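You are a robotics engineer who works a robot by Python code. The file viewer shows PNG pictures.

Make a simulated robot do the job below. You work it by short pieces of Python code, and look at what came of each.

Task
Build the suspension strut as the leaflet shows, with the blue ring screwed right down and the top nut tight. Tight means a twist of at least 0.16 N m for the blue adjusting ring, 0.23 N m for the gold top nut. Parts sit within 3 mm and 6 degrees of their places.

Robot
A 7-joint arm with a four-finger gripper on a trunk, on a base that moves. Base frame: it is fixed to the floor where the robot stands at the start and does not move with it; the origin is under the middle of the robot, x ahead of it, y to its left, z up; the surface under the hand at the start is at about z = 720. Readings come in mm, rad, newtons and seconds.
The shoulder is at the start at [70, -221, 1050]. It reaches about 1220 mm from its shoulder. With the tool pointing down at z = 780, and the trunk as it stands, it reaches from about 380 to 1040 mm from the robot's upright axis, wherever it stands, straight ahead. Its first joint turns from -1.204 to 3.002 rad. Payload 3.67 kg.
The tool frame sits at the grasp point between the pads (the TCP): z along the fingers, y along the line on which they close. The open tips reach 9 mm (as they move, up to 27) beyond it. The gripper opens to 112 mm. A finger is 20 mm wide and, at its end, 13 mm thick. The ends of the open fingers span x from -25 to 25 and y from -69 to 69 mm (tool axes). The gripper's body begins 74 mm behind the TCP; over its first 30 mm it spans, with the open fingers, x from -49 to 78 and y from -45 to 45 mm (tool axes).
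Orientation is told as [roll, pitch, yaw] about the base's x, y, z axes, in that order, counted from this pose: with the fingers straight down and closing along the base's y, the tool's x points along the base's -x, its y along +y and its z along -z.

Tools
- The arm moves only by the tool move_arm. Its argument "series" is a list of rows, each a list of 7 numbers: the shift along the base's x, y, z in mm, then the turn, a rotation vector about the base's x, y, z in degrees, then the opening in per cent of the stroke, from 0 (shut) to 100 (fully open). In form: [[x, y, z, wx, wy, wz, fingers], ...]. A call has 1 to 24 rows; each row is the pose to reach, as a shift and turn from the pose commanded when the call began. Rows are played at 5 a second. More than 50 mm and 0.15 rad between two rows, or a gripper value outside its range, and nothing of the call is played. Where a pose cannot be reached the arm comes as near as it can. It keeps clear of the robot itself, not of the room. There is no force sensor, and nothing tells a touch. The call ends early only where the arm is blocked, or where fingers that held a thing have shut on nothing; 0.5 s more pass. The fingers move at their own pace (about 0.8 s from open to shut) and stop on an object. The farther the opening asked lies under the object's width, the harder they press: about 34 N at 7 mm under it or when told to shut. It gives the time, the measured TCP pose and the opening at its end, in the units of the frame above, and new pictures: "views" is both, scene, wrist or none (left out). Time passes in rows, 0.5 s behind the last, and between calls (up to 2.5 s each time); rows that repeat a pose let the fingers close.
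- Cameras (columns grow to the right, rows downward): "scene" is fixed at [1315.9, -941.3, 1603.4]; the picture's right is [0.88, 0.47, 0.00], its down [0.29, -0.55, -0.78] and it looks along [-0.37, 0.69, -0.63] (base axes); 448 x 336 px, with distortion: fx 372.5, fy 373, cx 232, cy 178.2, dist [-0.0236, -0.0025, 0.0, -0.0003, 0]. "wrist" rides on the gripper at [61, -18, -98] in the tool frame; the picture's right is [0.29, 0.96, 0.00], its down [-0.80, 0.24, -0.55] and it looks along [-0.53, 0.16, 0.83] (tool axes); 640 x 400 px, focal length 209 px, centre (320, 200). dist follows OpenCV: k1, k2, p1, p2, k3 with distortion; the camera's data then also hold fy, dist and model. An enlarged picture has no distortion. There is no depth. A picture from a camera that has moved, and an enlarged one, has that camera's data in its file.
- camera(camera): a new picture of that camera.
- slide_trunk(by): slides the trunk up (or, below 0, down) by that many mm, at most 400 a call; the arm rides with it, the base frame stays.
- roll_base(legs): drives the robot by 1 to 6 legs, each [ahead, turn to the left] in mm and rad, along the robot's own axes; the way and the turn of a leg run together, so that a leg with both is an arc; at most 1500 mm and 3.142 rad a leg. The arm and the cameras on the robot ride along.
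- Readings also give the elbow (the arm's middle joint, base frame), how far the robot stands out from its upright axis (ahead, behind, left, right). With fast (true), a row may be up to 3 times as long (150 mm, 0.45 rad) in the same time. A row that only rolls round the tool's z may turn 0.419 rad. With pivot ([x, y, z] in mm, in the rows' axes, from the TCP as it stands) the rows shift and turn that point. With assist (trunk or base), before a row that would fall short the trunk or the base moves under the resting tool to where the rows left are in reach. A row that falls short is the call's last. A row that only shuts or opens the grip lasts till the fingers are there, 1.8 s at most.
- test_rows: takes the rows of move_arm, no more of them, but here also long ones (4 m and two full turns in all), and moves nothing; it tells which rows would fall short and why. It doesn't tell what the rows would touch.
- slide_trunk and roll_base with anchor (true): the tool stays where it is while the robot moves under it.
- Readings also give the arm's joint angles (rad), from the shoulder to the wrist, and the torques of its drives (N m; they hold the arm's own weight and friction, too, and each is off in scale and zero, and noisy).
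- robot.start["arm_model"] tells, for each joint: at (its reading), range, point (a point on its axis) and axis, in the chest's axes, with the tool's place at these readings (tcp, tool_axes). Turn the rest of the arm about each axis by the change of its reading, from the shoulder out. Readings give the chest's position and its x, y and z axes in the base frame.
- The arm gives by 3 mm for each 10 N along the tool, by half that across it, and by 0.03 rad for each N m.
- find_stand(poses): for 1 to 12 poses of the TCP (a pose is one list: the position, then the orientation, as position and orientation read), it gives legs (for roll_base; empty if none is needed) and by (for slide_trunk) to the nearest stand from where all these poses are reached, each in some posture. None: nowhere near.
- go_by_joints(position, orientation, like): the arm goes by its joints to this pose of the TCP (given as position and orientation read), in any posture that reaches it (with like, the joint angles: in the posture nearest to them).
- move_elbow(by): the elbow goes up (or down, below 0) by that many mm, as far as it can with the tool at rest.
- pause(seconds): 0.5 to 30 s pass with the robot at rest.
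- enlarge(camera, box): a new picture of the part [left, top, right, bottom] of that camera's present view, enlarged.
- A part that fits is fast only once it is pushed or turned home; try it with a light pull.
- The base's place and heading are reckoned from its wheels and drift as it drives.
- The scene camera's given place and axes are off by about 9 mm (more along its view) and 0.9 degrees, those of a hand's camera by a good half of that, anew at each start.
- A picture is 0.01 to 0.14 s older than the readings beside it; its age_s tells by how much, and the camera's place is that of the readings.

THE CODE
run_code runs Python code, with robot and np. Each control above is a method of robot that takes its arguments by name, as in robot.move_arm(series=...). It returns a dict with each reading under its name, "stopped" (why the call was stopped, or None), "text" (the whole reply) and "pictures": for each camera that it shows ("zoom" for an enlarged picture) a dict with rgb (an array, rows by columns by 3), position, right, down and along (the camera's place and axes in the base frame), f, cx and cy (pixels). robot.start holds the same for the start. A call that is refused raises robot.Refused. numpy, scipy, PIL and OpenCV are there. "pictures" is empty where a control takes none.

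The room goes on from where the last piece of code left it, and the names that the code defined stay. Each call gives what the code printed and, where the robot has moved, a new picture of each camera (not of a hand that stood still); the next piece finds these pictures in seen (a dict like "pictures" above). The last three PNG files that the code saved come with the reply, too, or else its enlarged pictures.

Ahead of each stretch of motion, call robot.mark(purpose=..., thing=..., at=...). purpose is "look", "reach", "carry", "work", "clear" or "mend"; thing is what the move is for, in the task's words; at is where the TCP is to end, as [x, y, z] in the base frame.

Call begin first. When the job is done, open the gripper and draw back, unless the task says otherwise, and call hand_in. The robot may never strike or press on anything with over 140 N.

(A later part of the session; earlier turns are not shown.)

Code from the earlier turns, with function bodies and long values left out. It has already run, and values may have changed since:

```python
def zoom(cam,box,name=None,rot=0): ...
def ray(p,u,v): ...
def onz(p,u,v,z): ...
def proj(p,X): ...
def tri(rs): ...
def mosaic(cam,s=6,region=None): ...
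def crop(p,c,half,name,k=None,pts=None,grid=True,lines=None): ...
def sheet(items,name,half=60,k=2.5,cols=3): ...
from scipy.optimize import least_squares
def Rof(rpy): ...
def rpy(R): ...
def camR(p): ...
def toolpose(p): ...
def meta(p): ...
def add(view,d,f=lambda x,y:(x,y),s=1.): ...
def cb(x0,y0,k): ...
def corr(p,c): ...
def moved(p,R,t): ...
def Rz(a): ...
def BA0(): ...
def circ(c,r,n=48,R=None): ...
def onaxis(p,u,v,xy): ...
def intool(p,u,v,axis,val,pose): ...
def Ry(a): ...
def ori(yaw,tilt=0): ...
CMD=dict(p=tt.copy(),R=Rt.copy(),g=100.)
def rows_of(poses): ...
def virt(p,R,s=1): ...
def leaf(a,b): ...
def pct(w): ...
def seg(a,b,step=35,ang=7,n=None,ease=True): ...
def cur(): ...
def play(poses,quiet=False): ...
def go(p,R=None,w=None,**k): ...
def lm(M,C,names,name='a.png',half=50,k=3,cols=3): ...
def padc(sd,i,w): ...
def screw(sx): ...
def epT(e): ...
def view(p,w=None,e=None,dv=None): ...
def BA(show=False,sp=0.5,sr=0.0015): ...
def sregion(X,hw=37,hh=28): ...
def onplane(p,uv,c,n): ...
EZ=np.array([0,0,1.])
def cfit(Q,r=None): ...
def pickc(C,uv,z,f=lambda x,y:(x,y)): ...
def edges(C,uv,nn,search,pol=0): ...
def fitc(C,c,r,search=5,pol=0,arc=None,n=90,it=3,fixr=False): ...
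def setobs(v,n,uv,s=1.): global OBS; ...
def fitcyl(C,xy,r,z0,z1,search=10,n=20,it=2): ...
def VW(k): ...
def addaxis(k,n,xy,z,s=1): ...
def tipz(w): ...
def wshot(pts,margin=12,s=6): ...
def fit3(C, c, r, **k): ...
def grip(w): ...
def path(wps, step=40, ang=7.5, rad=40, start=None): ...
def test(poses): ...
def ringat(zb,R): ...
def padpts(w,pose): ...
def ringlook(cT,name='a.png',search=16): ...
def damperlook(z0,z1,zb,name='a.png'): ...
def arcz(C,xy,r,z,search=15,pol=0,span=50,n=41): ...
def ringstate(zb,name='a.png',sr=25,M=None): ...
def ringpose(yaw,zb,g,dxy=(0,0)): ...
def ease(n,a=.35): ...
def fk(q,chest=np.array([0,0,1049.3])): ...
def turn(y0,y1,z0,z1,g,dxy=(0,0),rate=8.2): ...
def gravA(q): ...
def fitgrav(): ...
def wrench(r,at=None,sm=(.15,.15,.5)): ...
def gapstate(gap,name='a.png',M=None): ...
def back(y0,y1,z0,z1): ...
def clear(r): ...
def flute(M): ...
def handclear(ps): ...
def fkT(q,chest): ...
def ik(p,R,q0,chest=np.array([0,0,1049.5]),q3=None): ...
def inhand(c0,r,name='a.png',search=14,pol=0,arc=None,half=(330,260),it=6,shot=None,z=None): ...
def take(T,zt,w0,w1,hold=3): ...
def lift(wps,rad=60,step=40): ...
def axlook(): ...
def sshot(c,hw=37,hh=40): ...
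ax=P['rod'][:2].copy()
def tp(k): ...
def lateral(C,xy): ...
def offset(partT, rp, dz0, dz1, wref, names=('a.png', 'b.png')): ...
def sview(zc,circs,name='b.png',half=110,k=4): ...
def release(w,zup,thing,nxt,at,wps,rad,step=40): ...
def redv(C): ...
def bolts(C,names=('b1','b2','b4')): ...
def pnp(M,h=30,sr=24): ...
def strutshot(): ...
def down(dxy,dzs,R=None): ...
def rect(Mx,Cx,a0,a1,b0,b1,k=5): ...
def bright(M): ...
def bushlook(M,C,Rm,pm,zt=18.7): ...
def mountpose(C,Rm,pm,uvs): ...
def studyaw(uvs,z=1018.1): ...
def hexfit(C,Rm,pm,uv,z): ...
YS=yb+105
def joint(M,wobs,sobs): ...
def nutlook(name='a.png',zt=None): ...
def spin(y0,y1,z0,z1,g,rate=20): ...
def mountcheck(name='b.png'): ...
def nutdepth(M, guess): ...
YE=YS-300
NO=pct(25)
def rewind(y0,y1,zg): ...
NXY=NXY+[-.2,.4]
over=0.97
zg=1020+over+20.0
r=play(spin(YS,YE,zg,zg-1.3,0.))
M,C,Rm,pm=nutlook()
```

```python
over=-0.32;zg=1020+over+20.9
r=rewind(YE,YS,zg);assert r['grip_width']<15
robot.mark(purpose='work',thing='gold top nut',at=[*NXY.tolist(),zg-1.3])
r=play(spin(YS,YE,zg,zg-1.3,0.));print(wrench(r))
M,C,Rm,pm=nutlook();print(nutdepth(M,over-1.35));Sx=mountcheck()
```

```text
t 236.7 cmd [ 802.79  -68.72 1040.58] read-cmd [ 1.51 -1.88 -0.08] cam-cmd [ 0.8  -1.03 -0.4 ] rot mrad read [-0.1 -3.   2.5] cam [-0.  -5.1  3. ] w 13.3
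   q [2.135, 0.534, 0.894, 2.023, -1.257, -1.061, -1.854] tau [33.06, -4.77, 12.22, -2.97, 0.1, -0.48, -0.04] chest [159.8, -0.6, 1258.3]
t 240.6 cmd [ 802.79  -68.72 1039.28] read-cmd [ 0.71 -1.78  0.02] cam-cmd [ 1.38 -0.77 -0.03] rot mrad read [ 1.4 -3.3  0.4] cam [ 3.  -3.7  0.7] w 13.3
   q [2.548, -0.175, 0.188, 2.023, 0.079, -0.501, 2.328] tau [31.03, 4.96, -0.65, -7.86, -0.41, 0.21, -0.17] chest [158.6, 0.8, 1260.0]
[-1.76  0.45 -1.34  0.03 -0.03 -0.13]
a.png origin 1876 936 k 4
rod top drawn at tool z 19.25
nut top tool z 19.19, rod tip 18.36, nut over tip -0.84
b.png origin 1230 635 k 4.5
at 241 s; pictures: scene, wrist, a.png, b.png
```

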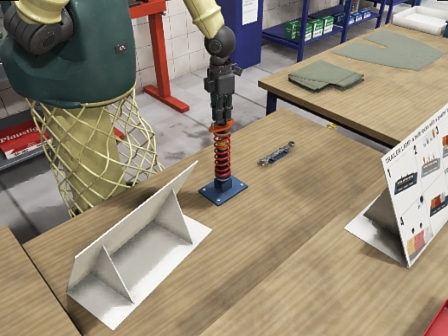

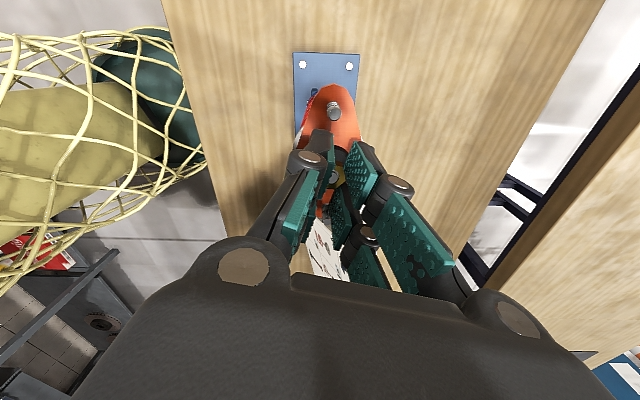

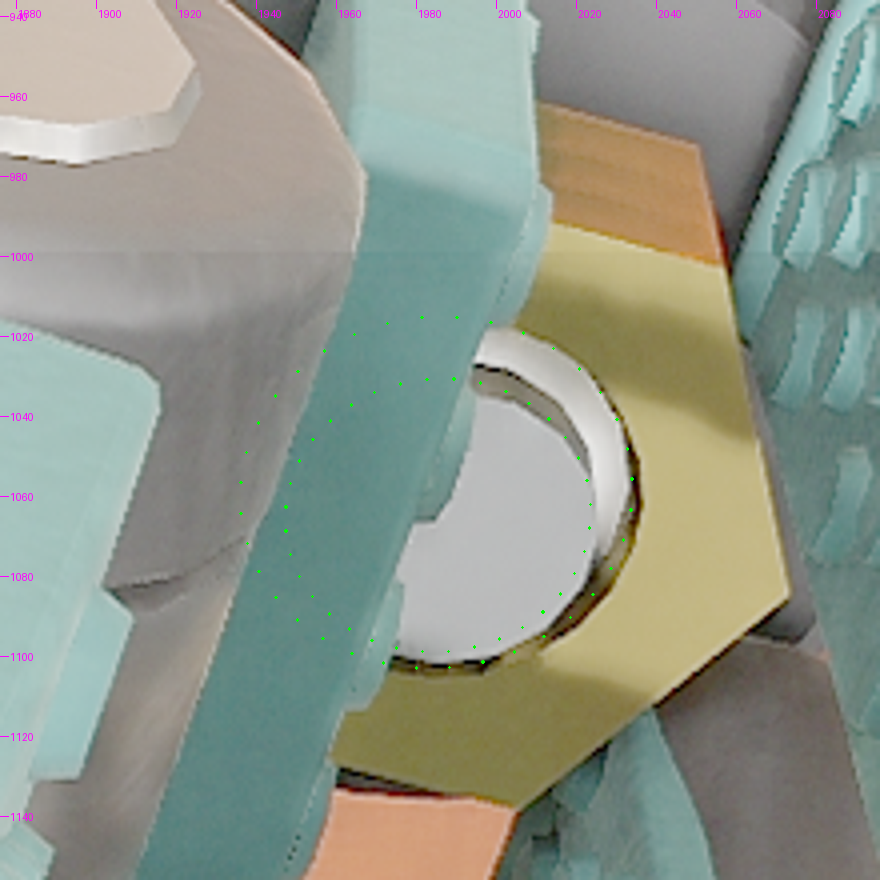

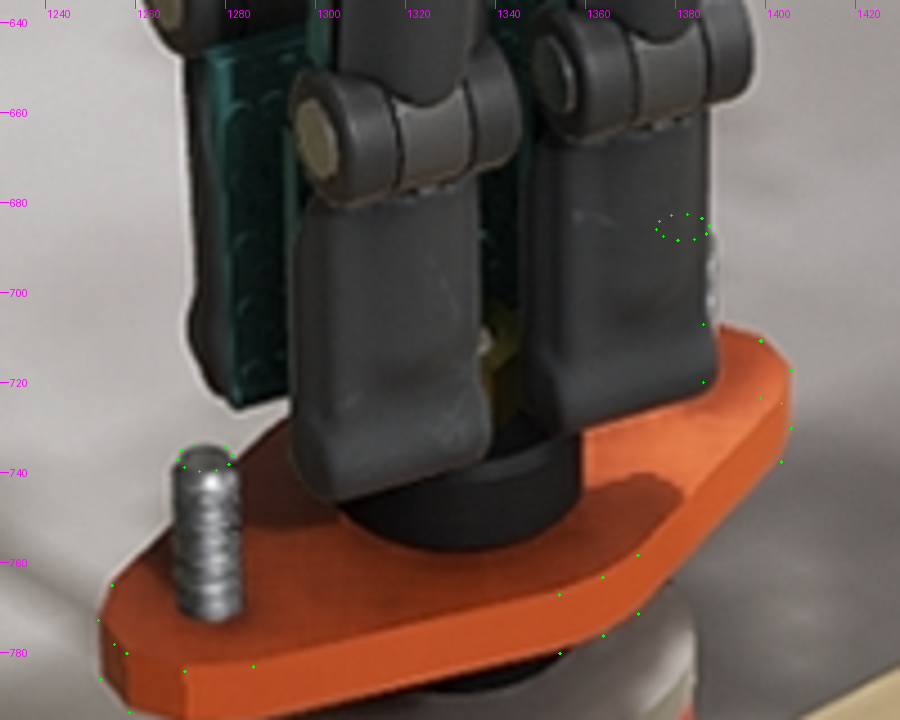

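```python
def nutangle(M):
    # turn of the nut in the pads, from its near top edge
    C=view(M);Rm,pm=toolpose(M);Cb=dict(C,rgb=bright(M)['rgb'])
    X=pm+np.array([[8.6,y,28] for y in np.linspace(0.8,4,14)])@Rm.T;uv=proj(C,X);nn=proj(C,X+Rm[:,0])-uv;nn/=np.linalg.norm(nn,axis=1)[:,None]
    e,m=edges(Cb,uv,nn,14);Q=(onplane(C,e,pm+Rm@[0,0,28],EZ)-pm)@Rm
    return round(float(np.degrees(np.arctan(np.polyfit(Q[:,1],Q[:,0],1)[0]))),1)
print(nutangle(M))
over=-1.55;zg=1020+over+21.0
r=rewind(YE,YS,zg);assert r['grip_width']<15
M,C,Rm,pm=nutlook('c.png');print(nutangle(M))
robot.mark(purpose='work',thing='gold top nut',at=[*NXY.tolist(),zg-1.1])
yaw=YS-200
r=play(spin(YS,yaw,zg,zg-.85,0.));print(wrench(r))
M,C,Rm,pm=nutlook();print(nutangle(M));Sx=mountcheck()
```

```text
1.2
t 245.9 cmd [ 802.79  -68.72 1039.45] read-cmd [ 1.11 -1.18 -0.05] cam-cmd [ 0.58 -1.42  0.61] rot mrad read [-2.   1.1  4.5] cam [-2.5  0.3  3.7] w 13.6
   q [2.117, 0.543, 0.913, 2.019, -1.265, -1.08, -1.852] tau [35.48, -4.4, 13.07, -3.83, -1.01, -0.21, -0.17] chest [158.6, 0.6, 1259.6]
c.png origin 1876 936 k 4
rod top drawn at tool z 20.06
-0.2
t 248.7 cmd [ 802.79  -68.72 1038.6 ] read-cmd [ 1.51 -0.98 -0.7 ] cam-cmd [ 0.36 -1.97 -0.65] rot mrad read [ 5.4 -0.1 -0.9] cam [ 5.6  1.8 -1.3] w 13.6
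   q [2.438, 0.166, 0.445, 2.021, -0.716, -0.632, 1.265] tau [32.33, -0.32, 5.82, -5.75, -0.3, -0.7, -0.08] chest [159.1, 0.0, 1258.7]
[ 1.02  2.16 -1.98  0.04 -0.04 -0.03]
a.png origin 1876 936 k 4
rod top drawn at tool z 17.95
0.5
b.png origin 1230 635 k 4.5
at 249 s; pictures: scene, wrist, c.png, a.png, b.png
```

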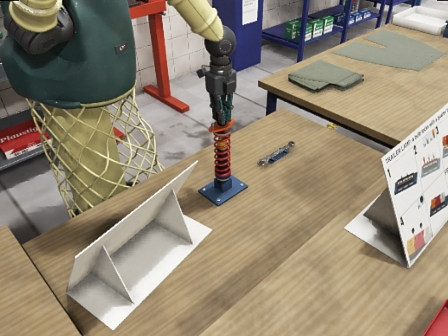

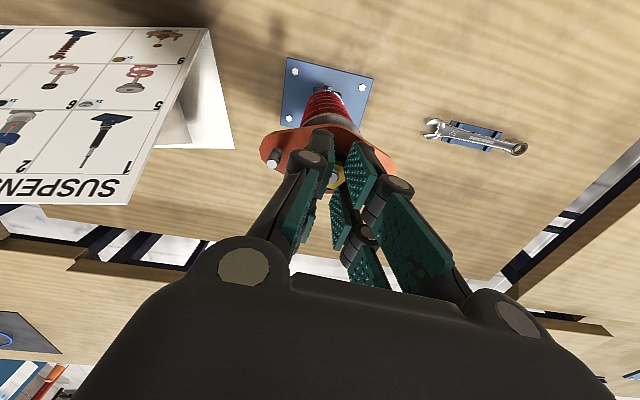

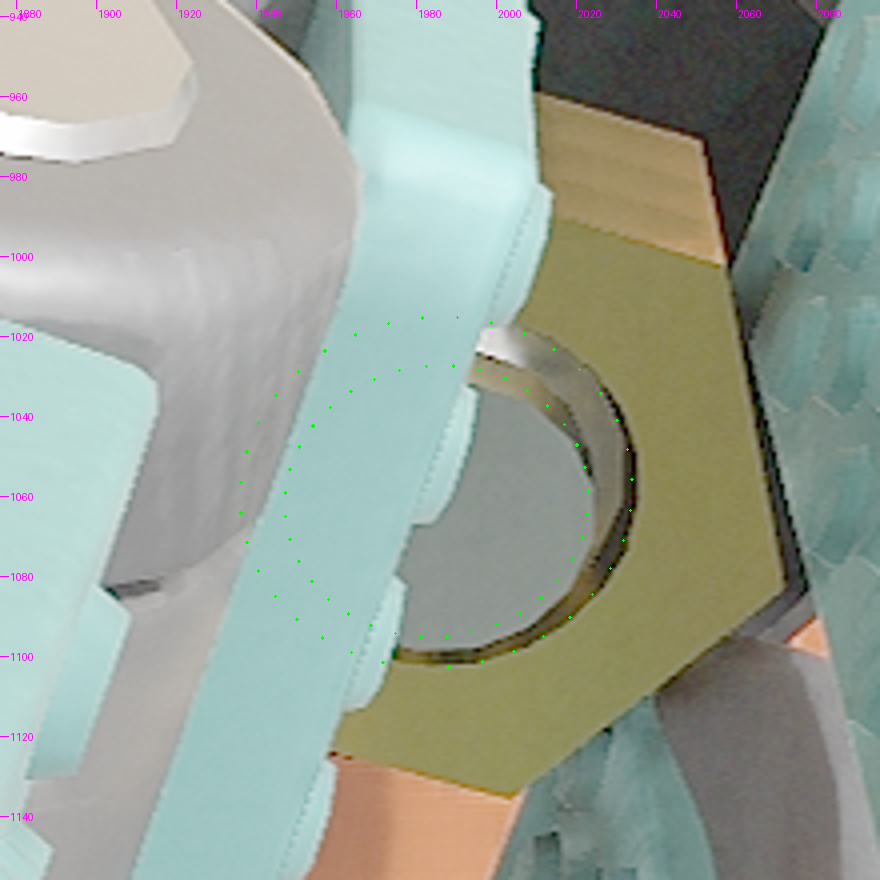

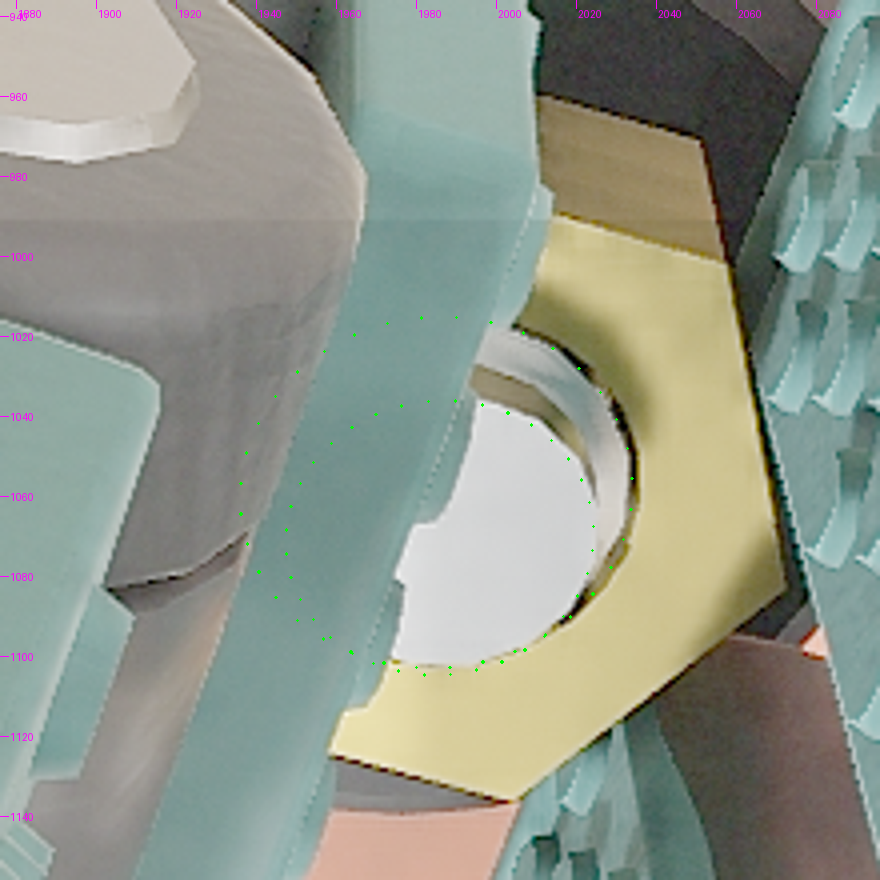

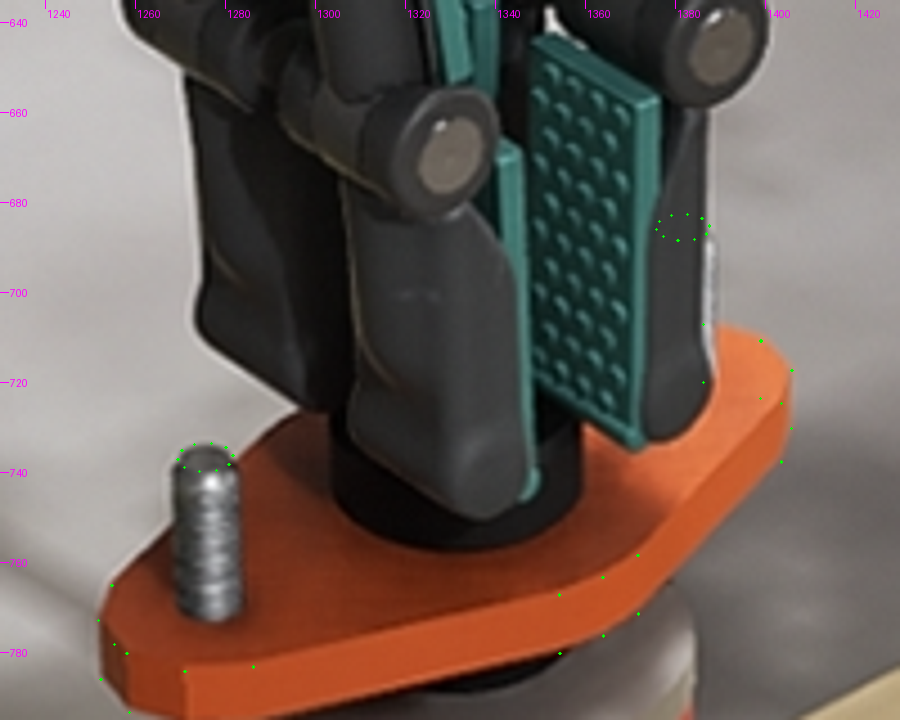

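```python
for k in range(4):
    z=CMD['p'][2]
    r=play(spin(yaw,yaw-25,z,z-.1,0.,rate=10));yaw-=25
    M,C,Rm,pm=nutlook();a=nutangle(M);print('yaw',yaw,'nut lag',a,wrench(r))
    if abs(a)>3 or r['grip_width']>14.2: break
Sx=mountcheck()
```

```text
t 249.9 cmd [ 802.79  -68.72 1038.5 ] read-cmd [ 1.41 -0.98 -0.7 ] cam-cmd [ 0.54 -2.94 -0.93] rot mrad read [ 4.9 -2.3  4.4] cam [ 6.3 -1.3  3. ] w 13.6
   q [2.477, 0.077, 0.372, 2.023, -0.541, -0.569, 1.552] tau [31.52, 0.16, 4.01, -6.89, -0.29, -0.01, -0.03] chest [158.8, 0.4, 1258.7]
a.png origin 1876 936 k 4
rod top drawn at tool z 17.57
yaw -47.63830113391958 nut lag 0.4 [-1.23  0.46  0.16  0.03 -0.02  0.03]
t 251.0 cmd [ 802.79  -68.72 1038.4 ] read-cmd [ 1.41 -0.98 -0.7 ] cam-cmd [ 1.05 -1.38 -0.34] rot mrad read [ 2.8 -2.3  4.8] cam [ 4.7 -3.   5.1] w 13.8
   q [2.505, -0.002, 0.311, 2.023, -0.361, -0.529, 1.834] tau [30.02, 1.77, 2.83, -6.17, -0.18, -0.26, -0.01] chest [158.8, 0.6, 1259.1]
a.png origin 1876 936 k 4
rod top drawn at tool z 18.06
yaw -72.63830113391958 nut lag 3.6 [ 0.09  0.4   0.96  0.03 -0.05  0.04]
b.png origin 1230 635 k 4.5
at 251 s; pictures: scene, wrist, a.png, b.png
```

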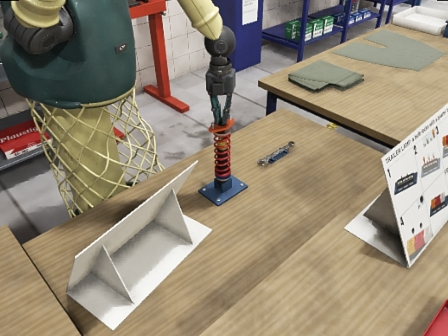

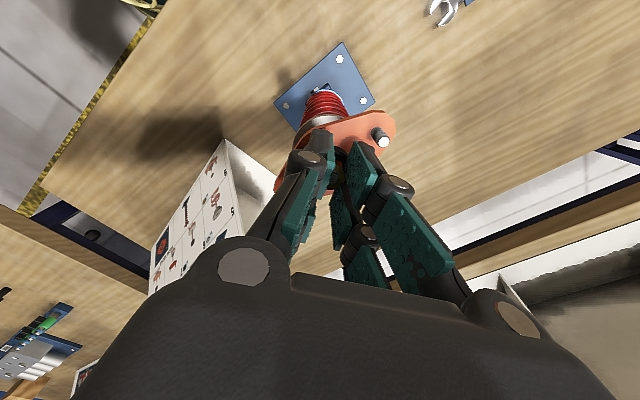

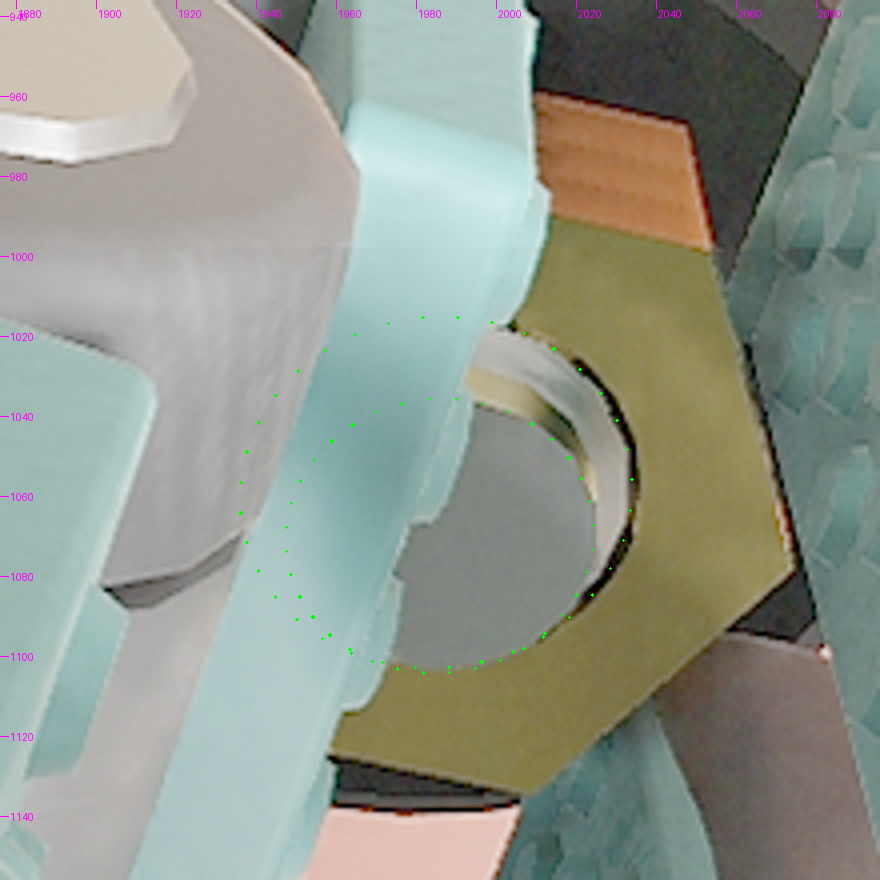

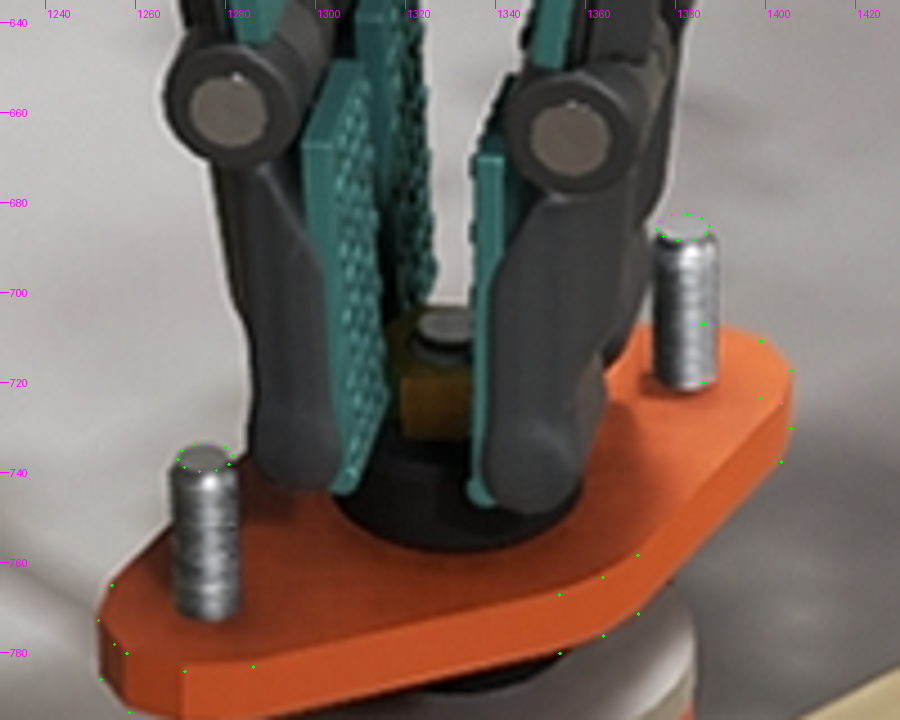

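```python
z=CMD['p'][2]
r=play(spin(yaw,yaw-15,z,z,0.,rate=5));yaw-=15
M,C,Rm,pm=nutlook();a=nutangle(M);print('yaw',yaw,'nut lag',a,wrench(r));Sx=mountcheck()
```

```text
t 252.3 cmd [ 802.79  -68.72 1038.4 ] read-cmd [ 1.41 -0.98 -0.6 ] cam-cmd [ 0.36 -1.5  -0.47] rot mrad read [ 2.1 -2.9 15.6] cam [ 3.6 -2.1 15.7] w 14.8
   q [2.517, -0.044, 0.281, 2.023, -0.26, -0.515, 1.998] tau [32.12, 2.02, 1.79, -7.66, 0.2, 0.09, 0.28] chest [159.2, 0.1, 1259.3]
a.png origin 1876 936 k 4
rod top drawn at tool z 17.93
yaw -87.63830113391958 nut lag -28.6 [-0.95 -0.5  -1.93  0.01 -0.04  0.35]
b.png origin 1230 635 k 4.5
at 252 s; pictures: scene, wrist, a.png, b.png
```

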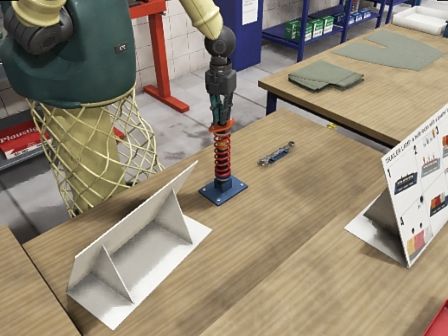

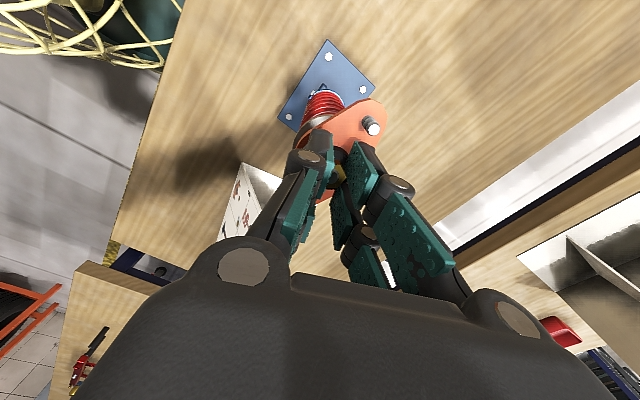

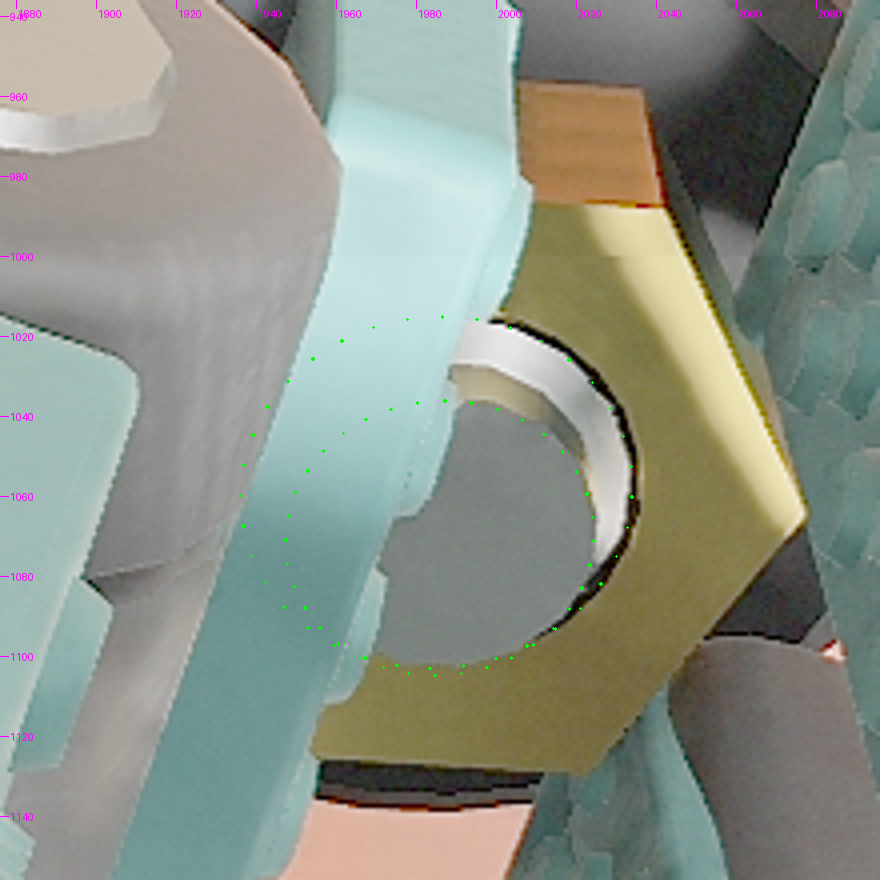

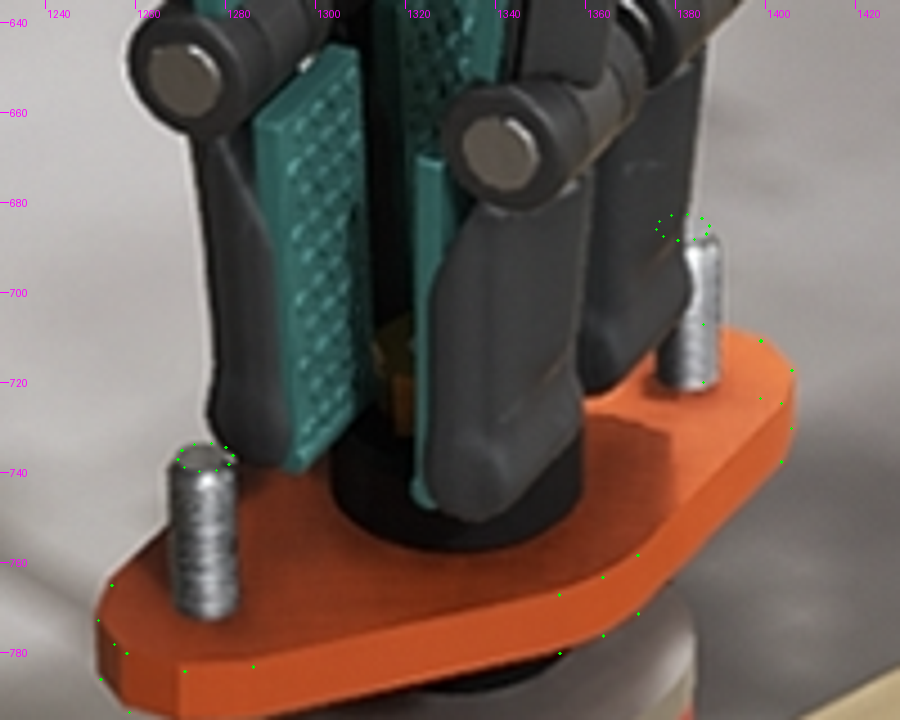

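```python
f=cb(1876,936,4)
def lagof(C,Rm,pm,a,b):
    Q=(onplane(C,np.array([f(*a),f(*b)]),pm+Rm@[0,0,20.4],EZ)-pm)@Rm;d=Q[0]-Q[1];return np.degrees(np.arctan2(-d[1],d[0]))
print('lag',lagof(C,Rm,pm,(667,208),(589,773)),'before',lagof(C,Rm,pm,(714,252),(531,796)))
r=play(spin(yaw,yaw-9,z,z,0.,rate=4));yaw-=9
M,C,Rm,pm=nutlook();print('yaw',yaw,wrench(r));Sx=mountcheck()
```

```text
lag 12.667344559387871 before 2.798116692815327
t 253.5 cmd [ 802.79  -68.72 1038.4 ] read-cmd [ 1.51 -0.88 -0.5 ] cam-cmd [-0.65 -2.08  0.51] rot mrad read [-1.1 -0.9 11.7] cam [ 0.2 -1.9 13.3] w 15.2
   q [2.525, -0.077, 0.26, 2.021, -0.185, -0.51, 2.093] tau [30.28, 2.0, 0.11, -6.47, 0.27, -0.16, 0.44] chest [159.0, 0.2, 1259.4]
a.png origin 1876 936 k 4
rod top drawn at tool z 18.91
yaw -96.63830113391958 [-0.34  0.66  0.88  0.03 -0.04  0.51]
b.png origin 1230 635 k 4.5
at 254 s; pictures: scene, wrist, a.png, b.png
```

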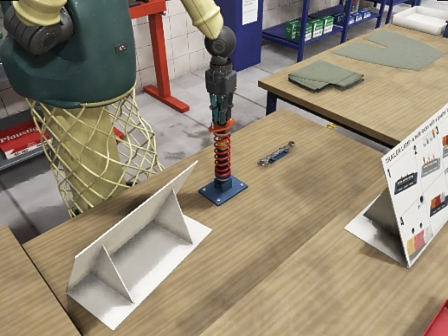

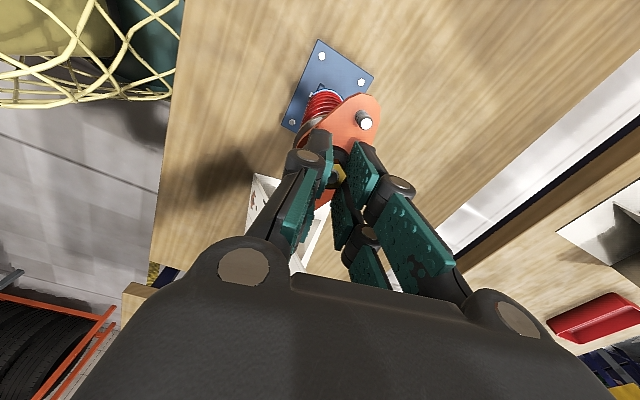

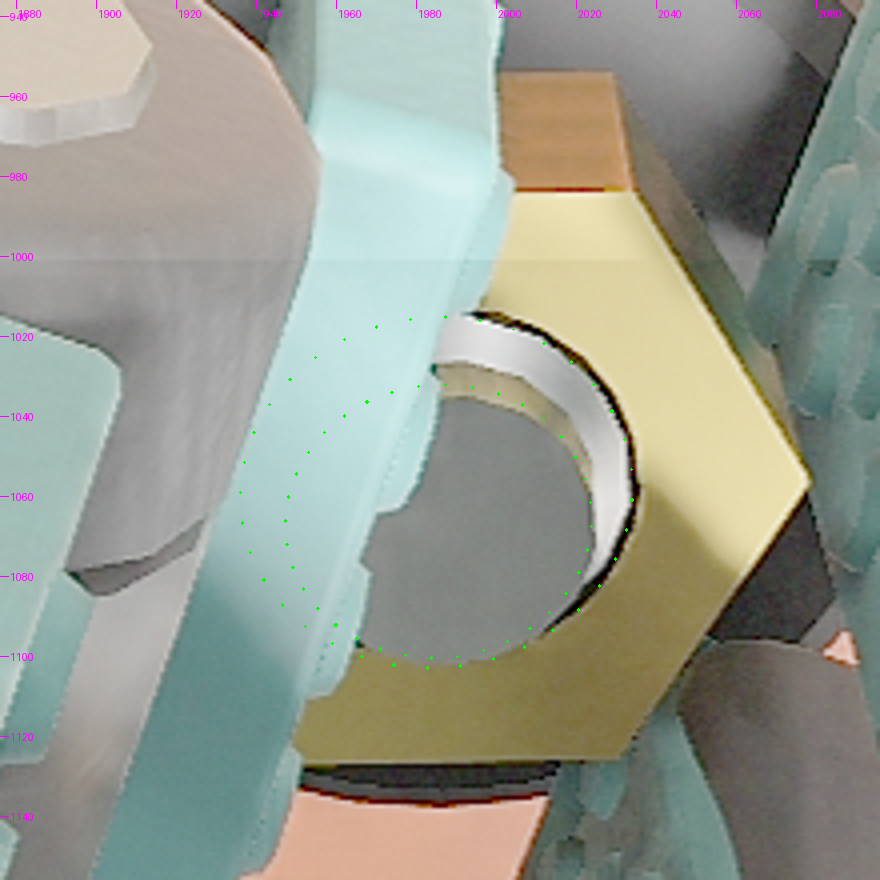

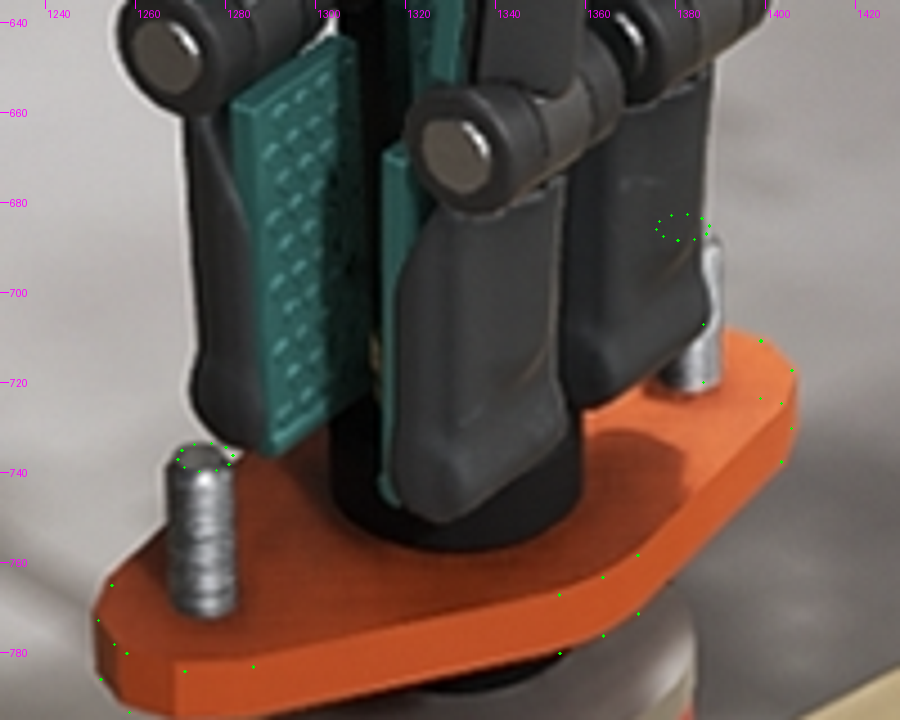

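```python
robot.mark(purpose='clear',thing='gold top nut',at=[770,-65,1160])
r=grip(34)
if r['grip_width']<28: r=play([cur()])
r=play(path([(CMD['p']+[0,0,55],None,None),([770,-65,1160],None,80)],rad=25,step=30))
Sx=sshot([*ax,890],40,52)
crop(Sx,proj(Sx,[*ax,885]),(200,290),'a.png',k=2)
crop(Sx,proj(Sx,[*ax,1005]),110,'b.png',k=4)
M=wshot(np.vstack([circ([*ax,1018],50),circ([*ax,730],95)]),margin=6);C=view(M);Rm,pm=toolpose(M)
crop(M,proj(C,[*ax,900]),(420,380),'c.png',k=1.15)
```

```text
t 254.1 cmd [ 802.79  -68.72 1038.4 ] read-cmd [ 1.71 -1.18 -0.7 ] cam-cmd [ 0.86 -2.78  0.52] rot mrad read [-0.1 -1.   2.7] cam [ 1.4 -0.1  3.2] w 34.0
   q [2.524, -0.077, 0.258, 2.021, -0.18, -0.51, 2.098] tau [31.51, 2.61, 0.76, -6.02, -0.11, -0.09, -0.15] chest [159.1, 0.2, 1259.3]
t 255.9 cmd [ 770.  -65. 1160.] read-cmd [ 0.7 -1.8  0.1] cam-cmd [ 1.3  -2.07  0.12] rot mrad read [-0.8 -7.   1.7] cam [ 0.8 -6.4  2.3] w 79.6
   q [2.751, -0.016, 0.316, 2.066, -0.166, -0.698, 2.114] tau [25.22, 3.13, 2.16, -8.88, -0.16, -0.08, -0.09] chest [158.7, 0.9, 1258.5]
a.png origin 1134 627 k 2
b.png origin 1220 621 k 4
c.png origin 1635 301 k 1.15
at 256 s; pictures: scene, wrist, a.png, b.png, c.png
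```

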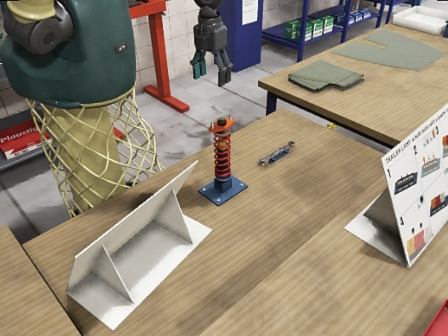

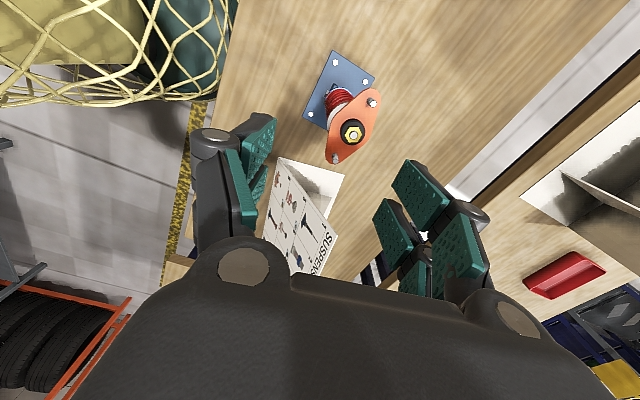

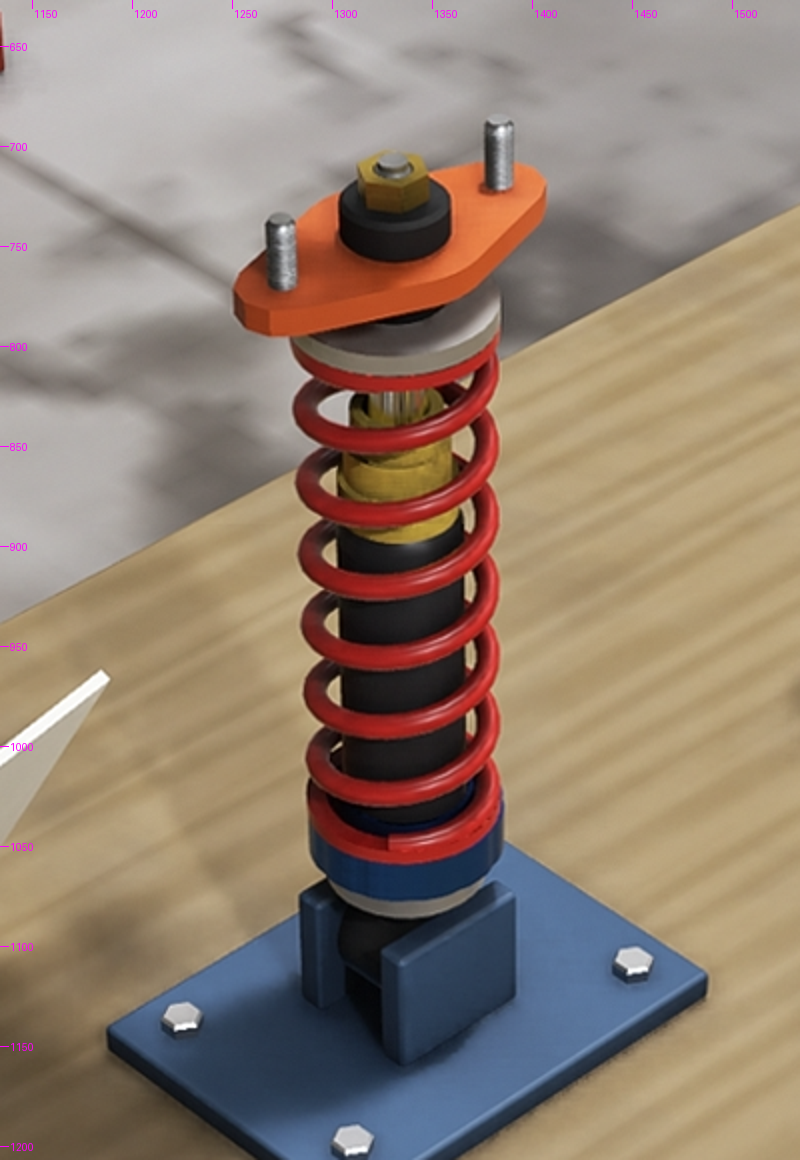

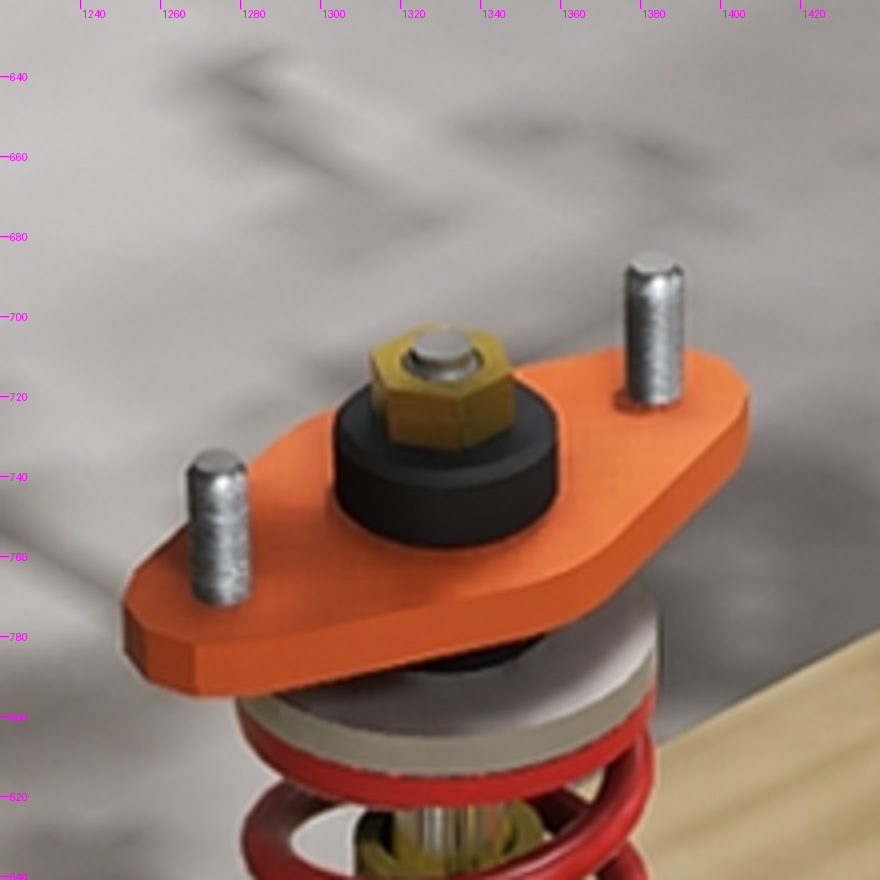

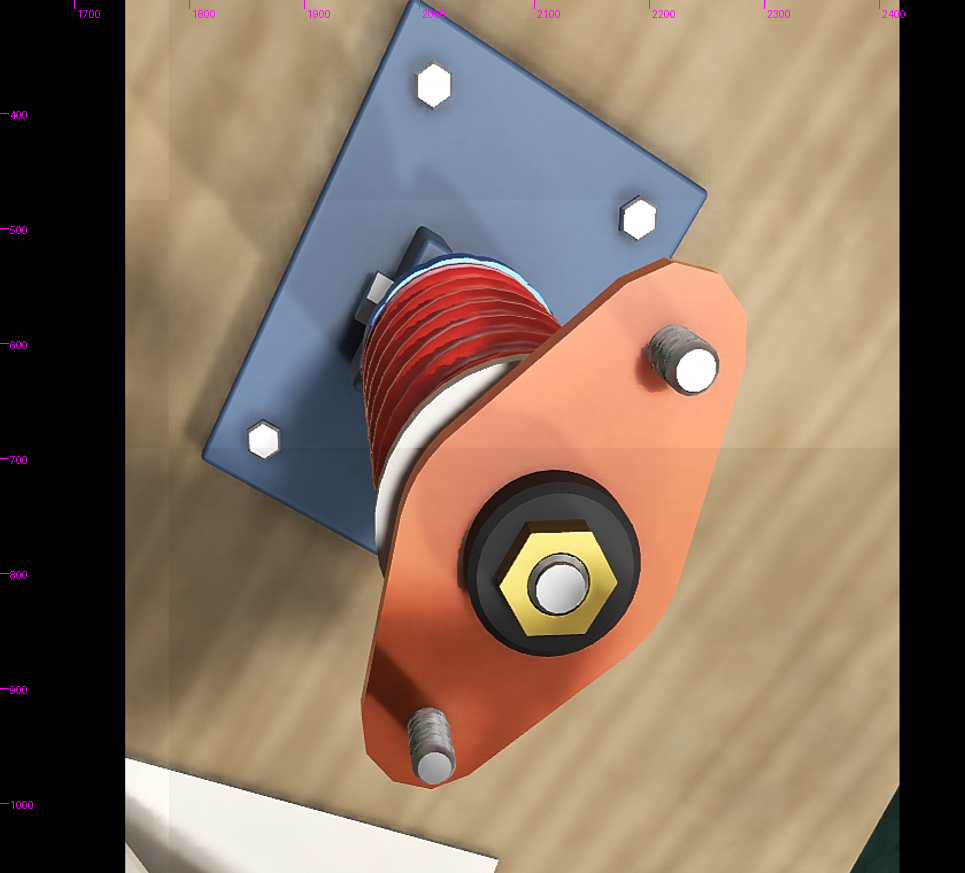

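```python
f=cb(1220,621,4);studyaw([f(216.5,461),f(654,262.5)])
f=cb(1635,301,1.15)
d=onz(C,*f(696.5,370),1018.1)-onz(C,*f(435,767.5),1018.1);e=onz(C,*f(433.5,85),734.5)-onz(C,*f(263.5,440),734.5)
print('mount vs base plate',np.degrees(np.arctan2(d[1],d[0])-np.arctan2(e[1],e[0])),np.linalg.norm(d))
print('ring bottom',arcz(Sx,ax,28.7,791.5,4),'collar bottom',arcz(Sx,ax,23.7,781.5,3,span=25),'seat bottom',arcz(Sx,ax,28.9,971,3,span=25))
```

```text
mount yaw 70.62 len 76.0 centre-axis [ 0.05 -0.88]
mount vs base plate -1.8355689832218092 75.90127378549762
ring bottom (np.float64(791.6877300525155), np.float64(0.18775963484745262)) collar bottom (np.float64(781.1203901051546), np.float64(3.751665644813329e-12)) seat bottom (np.float64(971.7806393614012), np.float64(0.15609483796595214))
at 256 s; pictures: none, as the robot has not moved
```

Request:
hand_in()

```text
Handed in.
```

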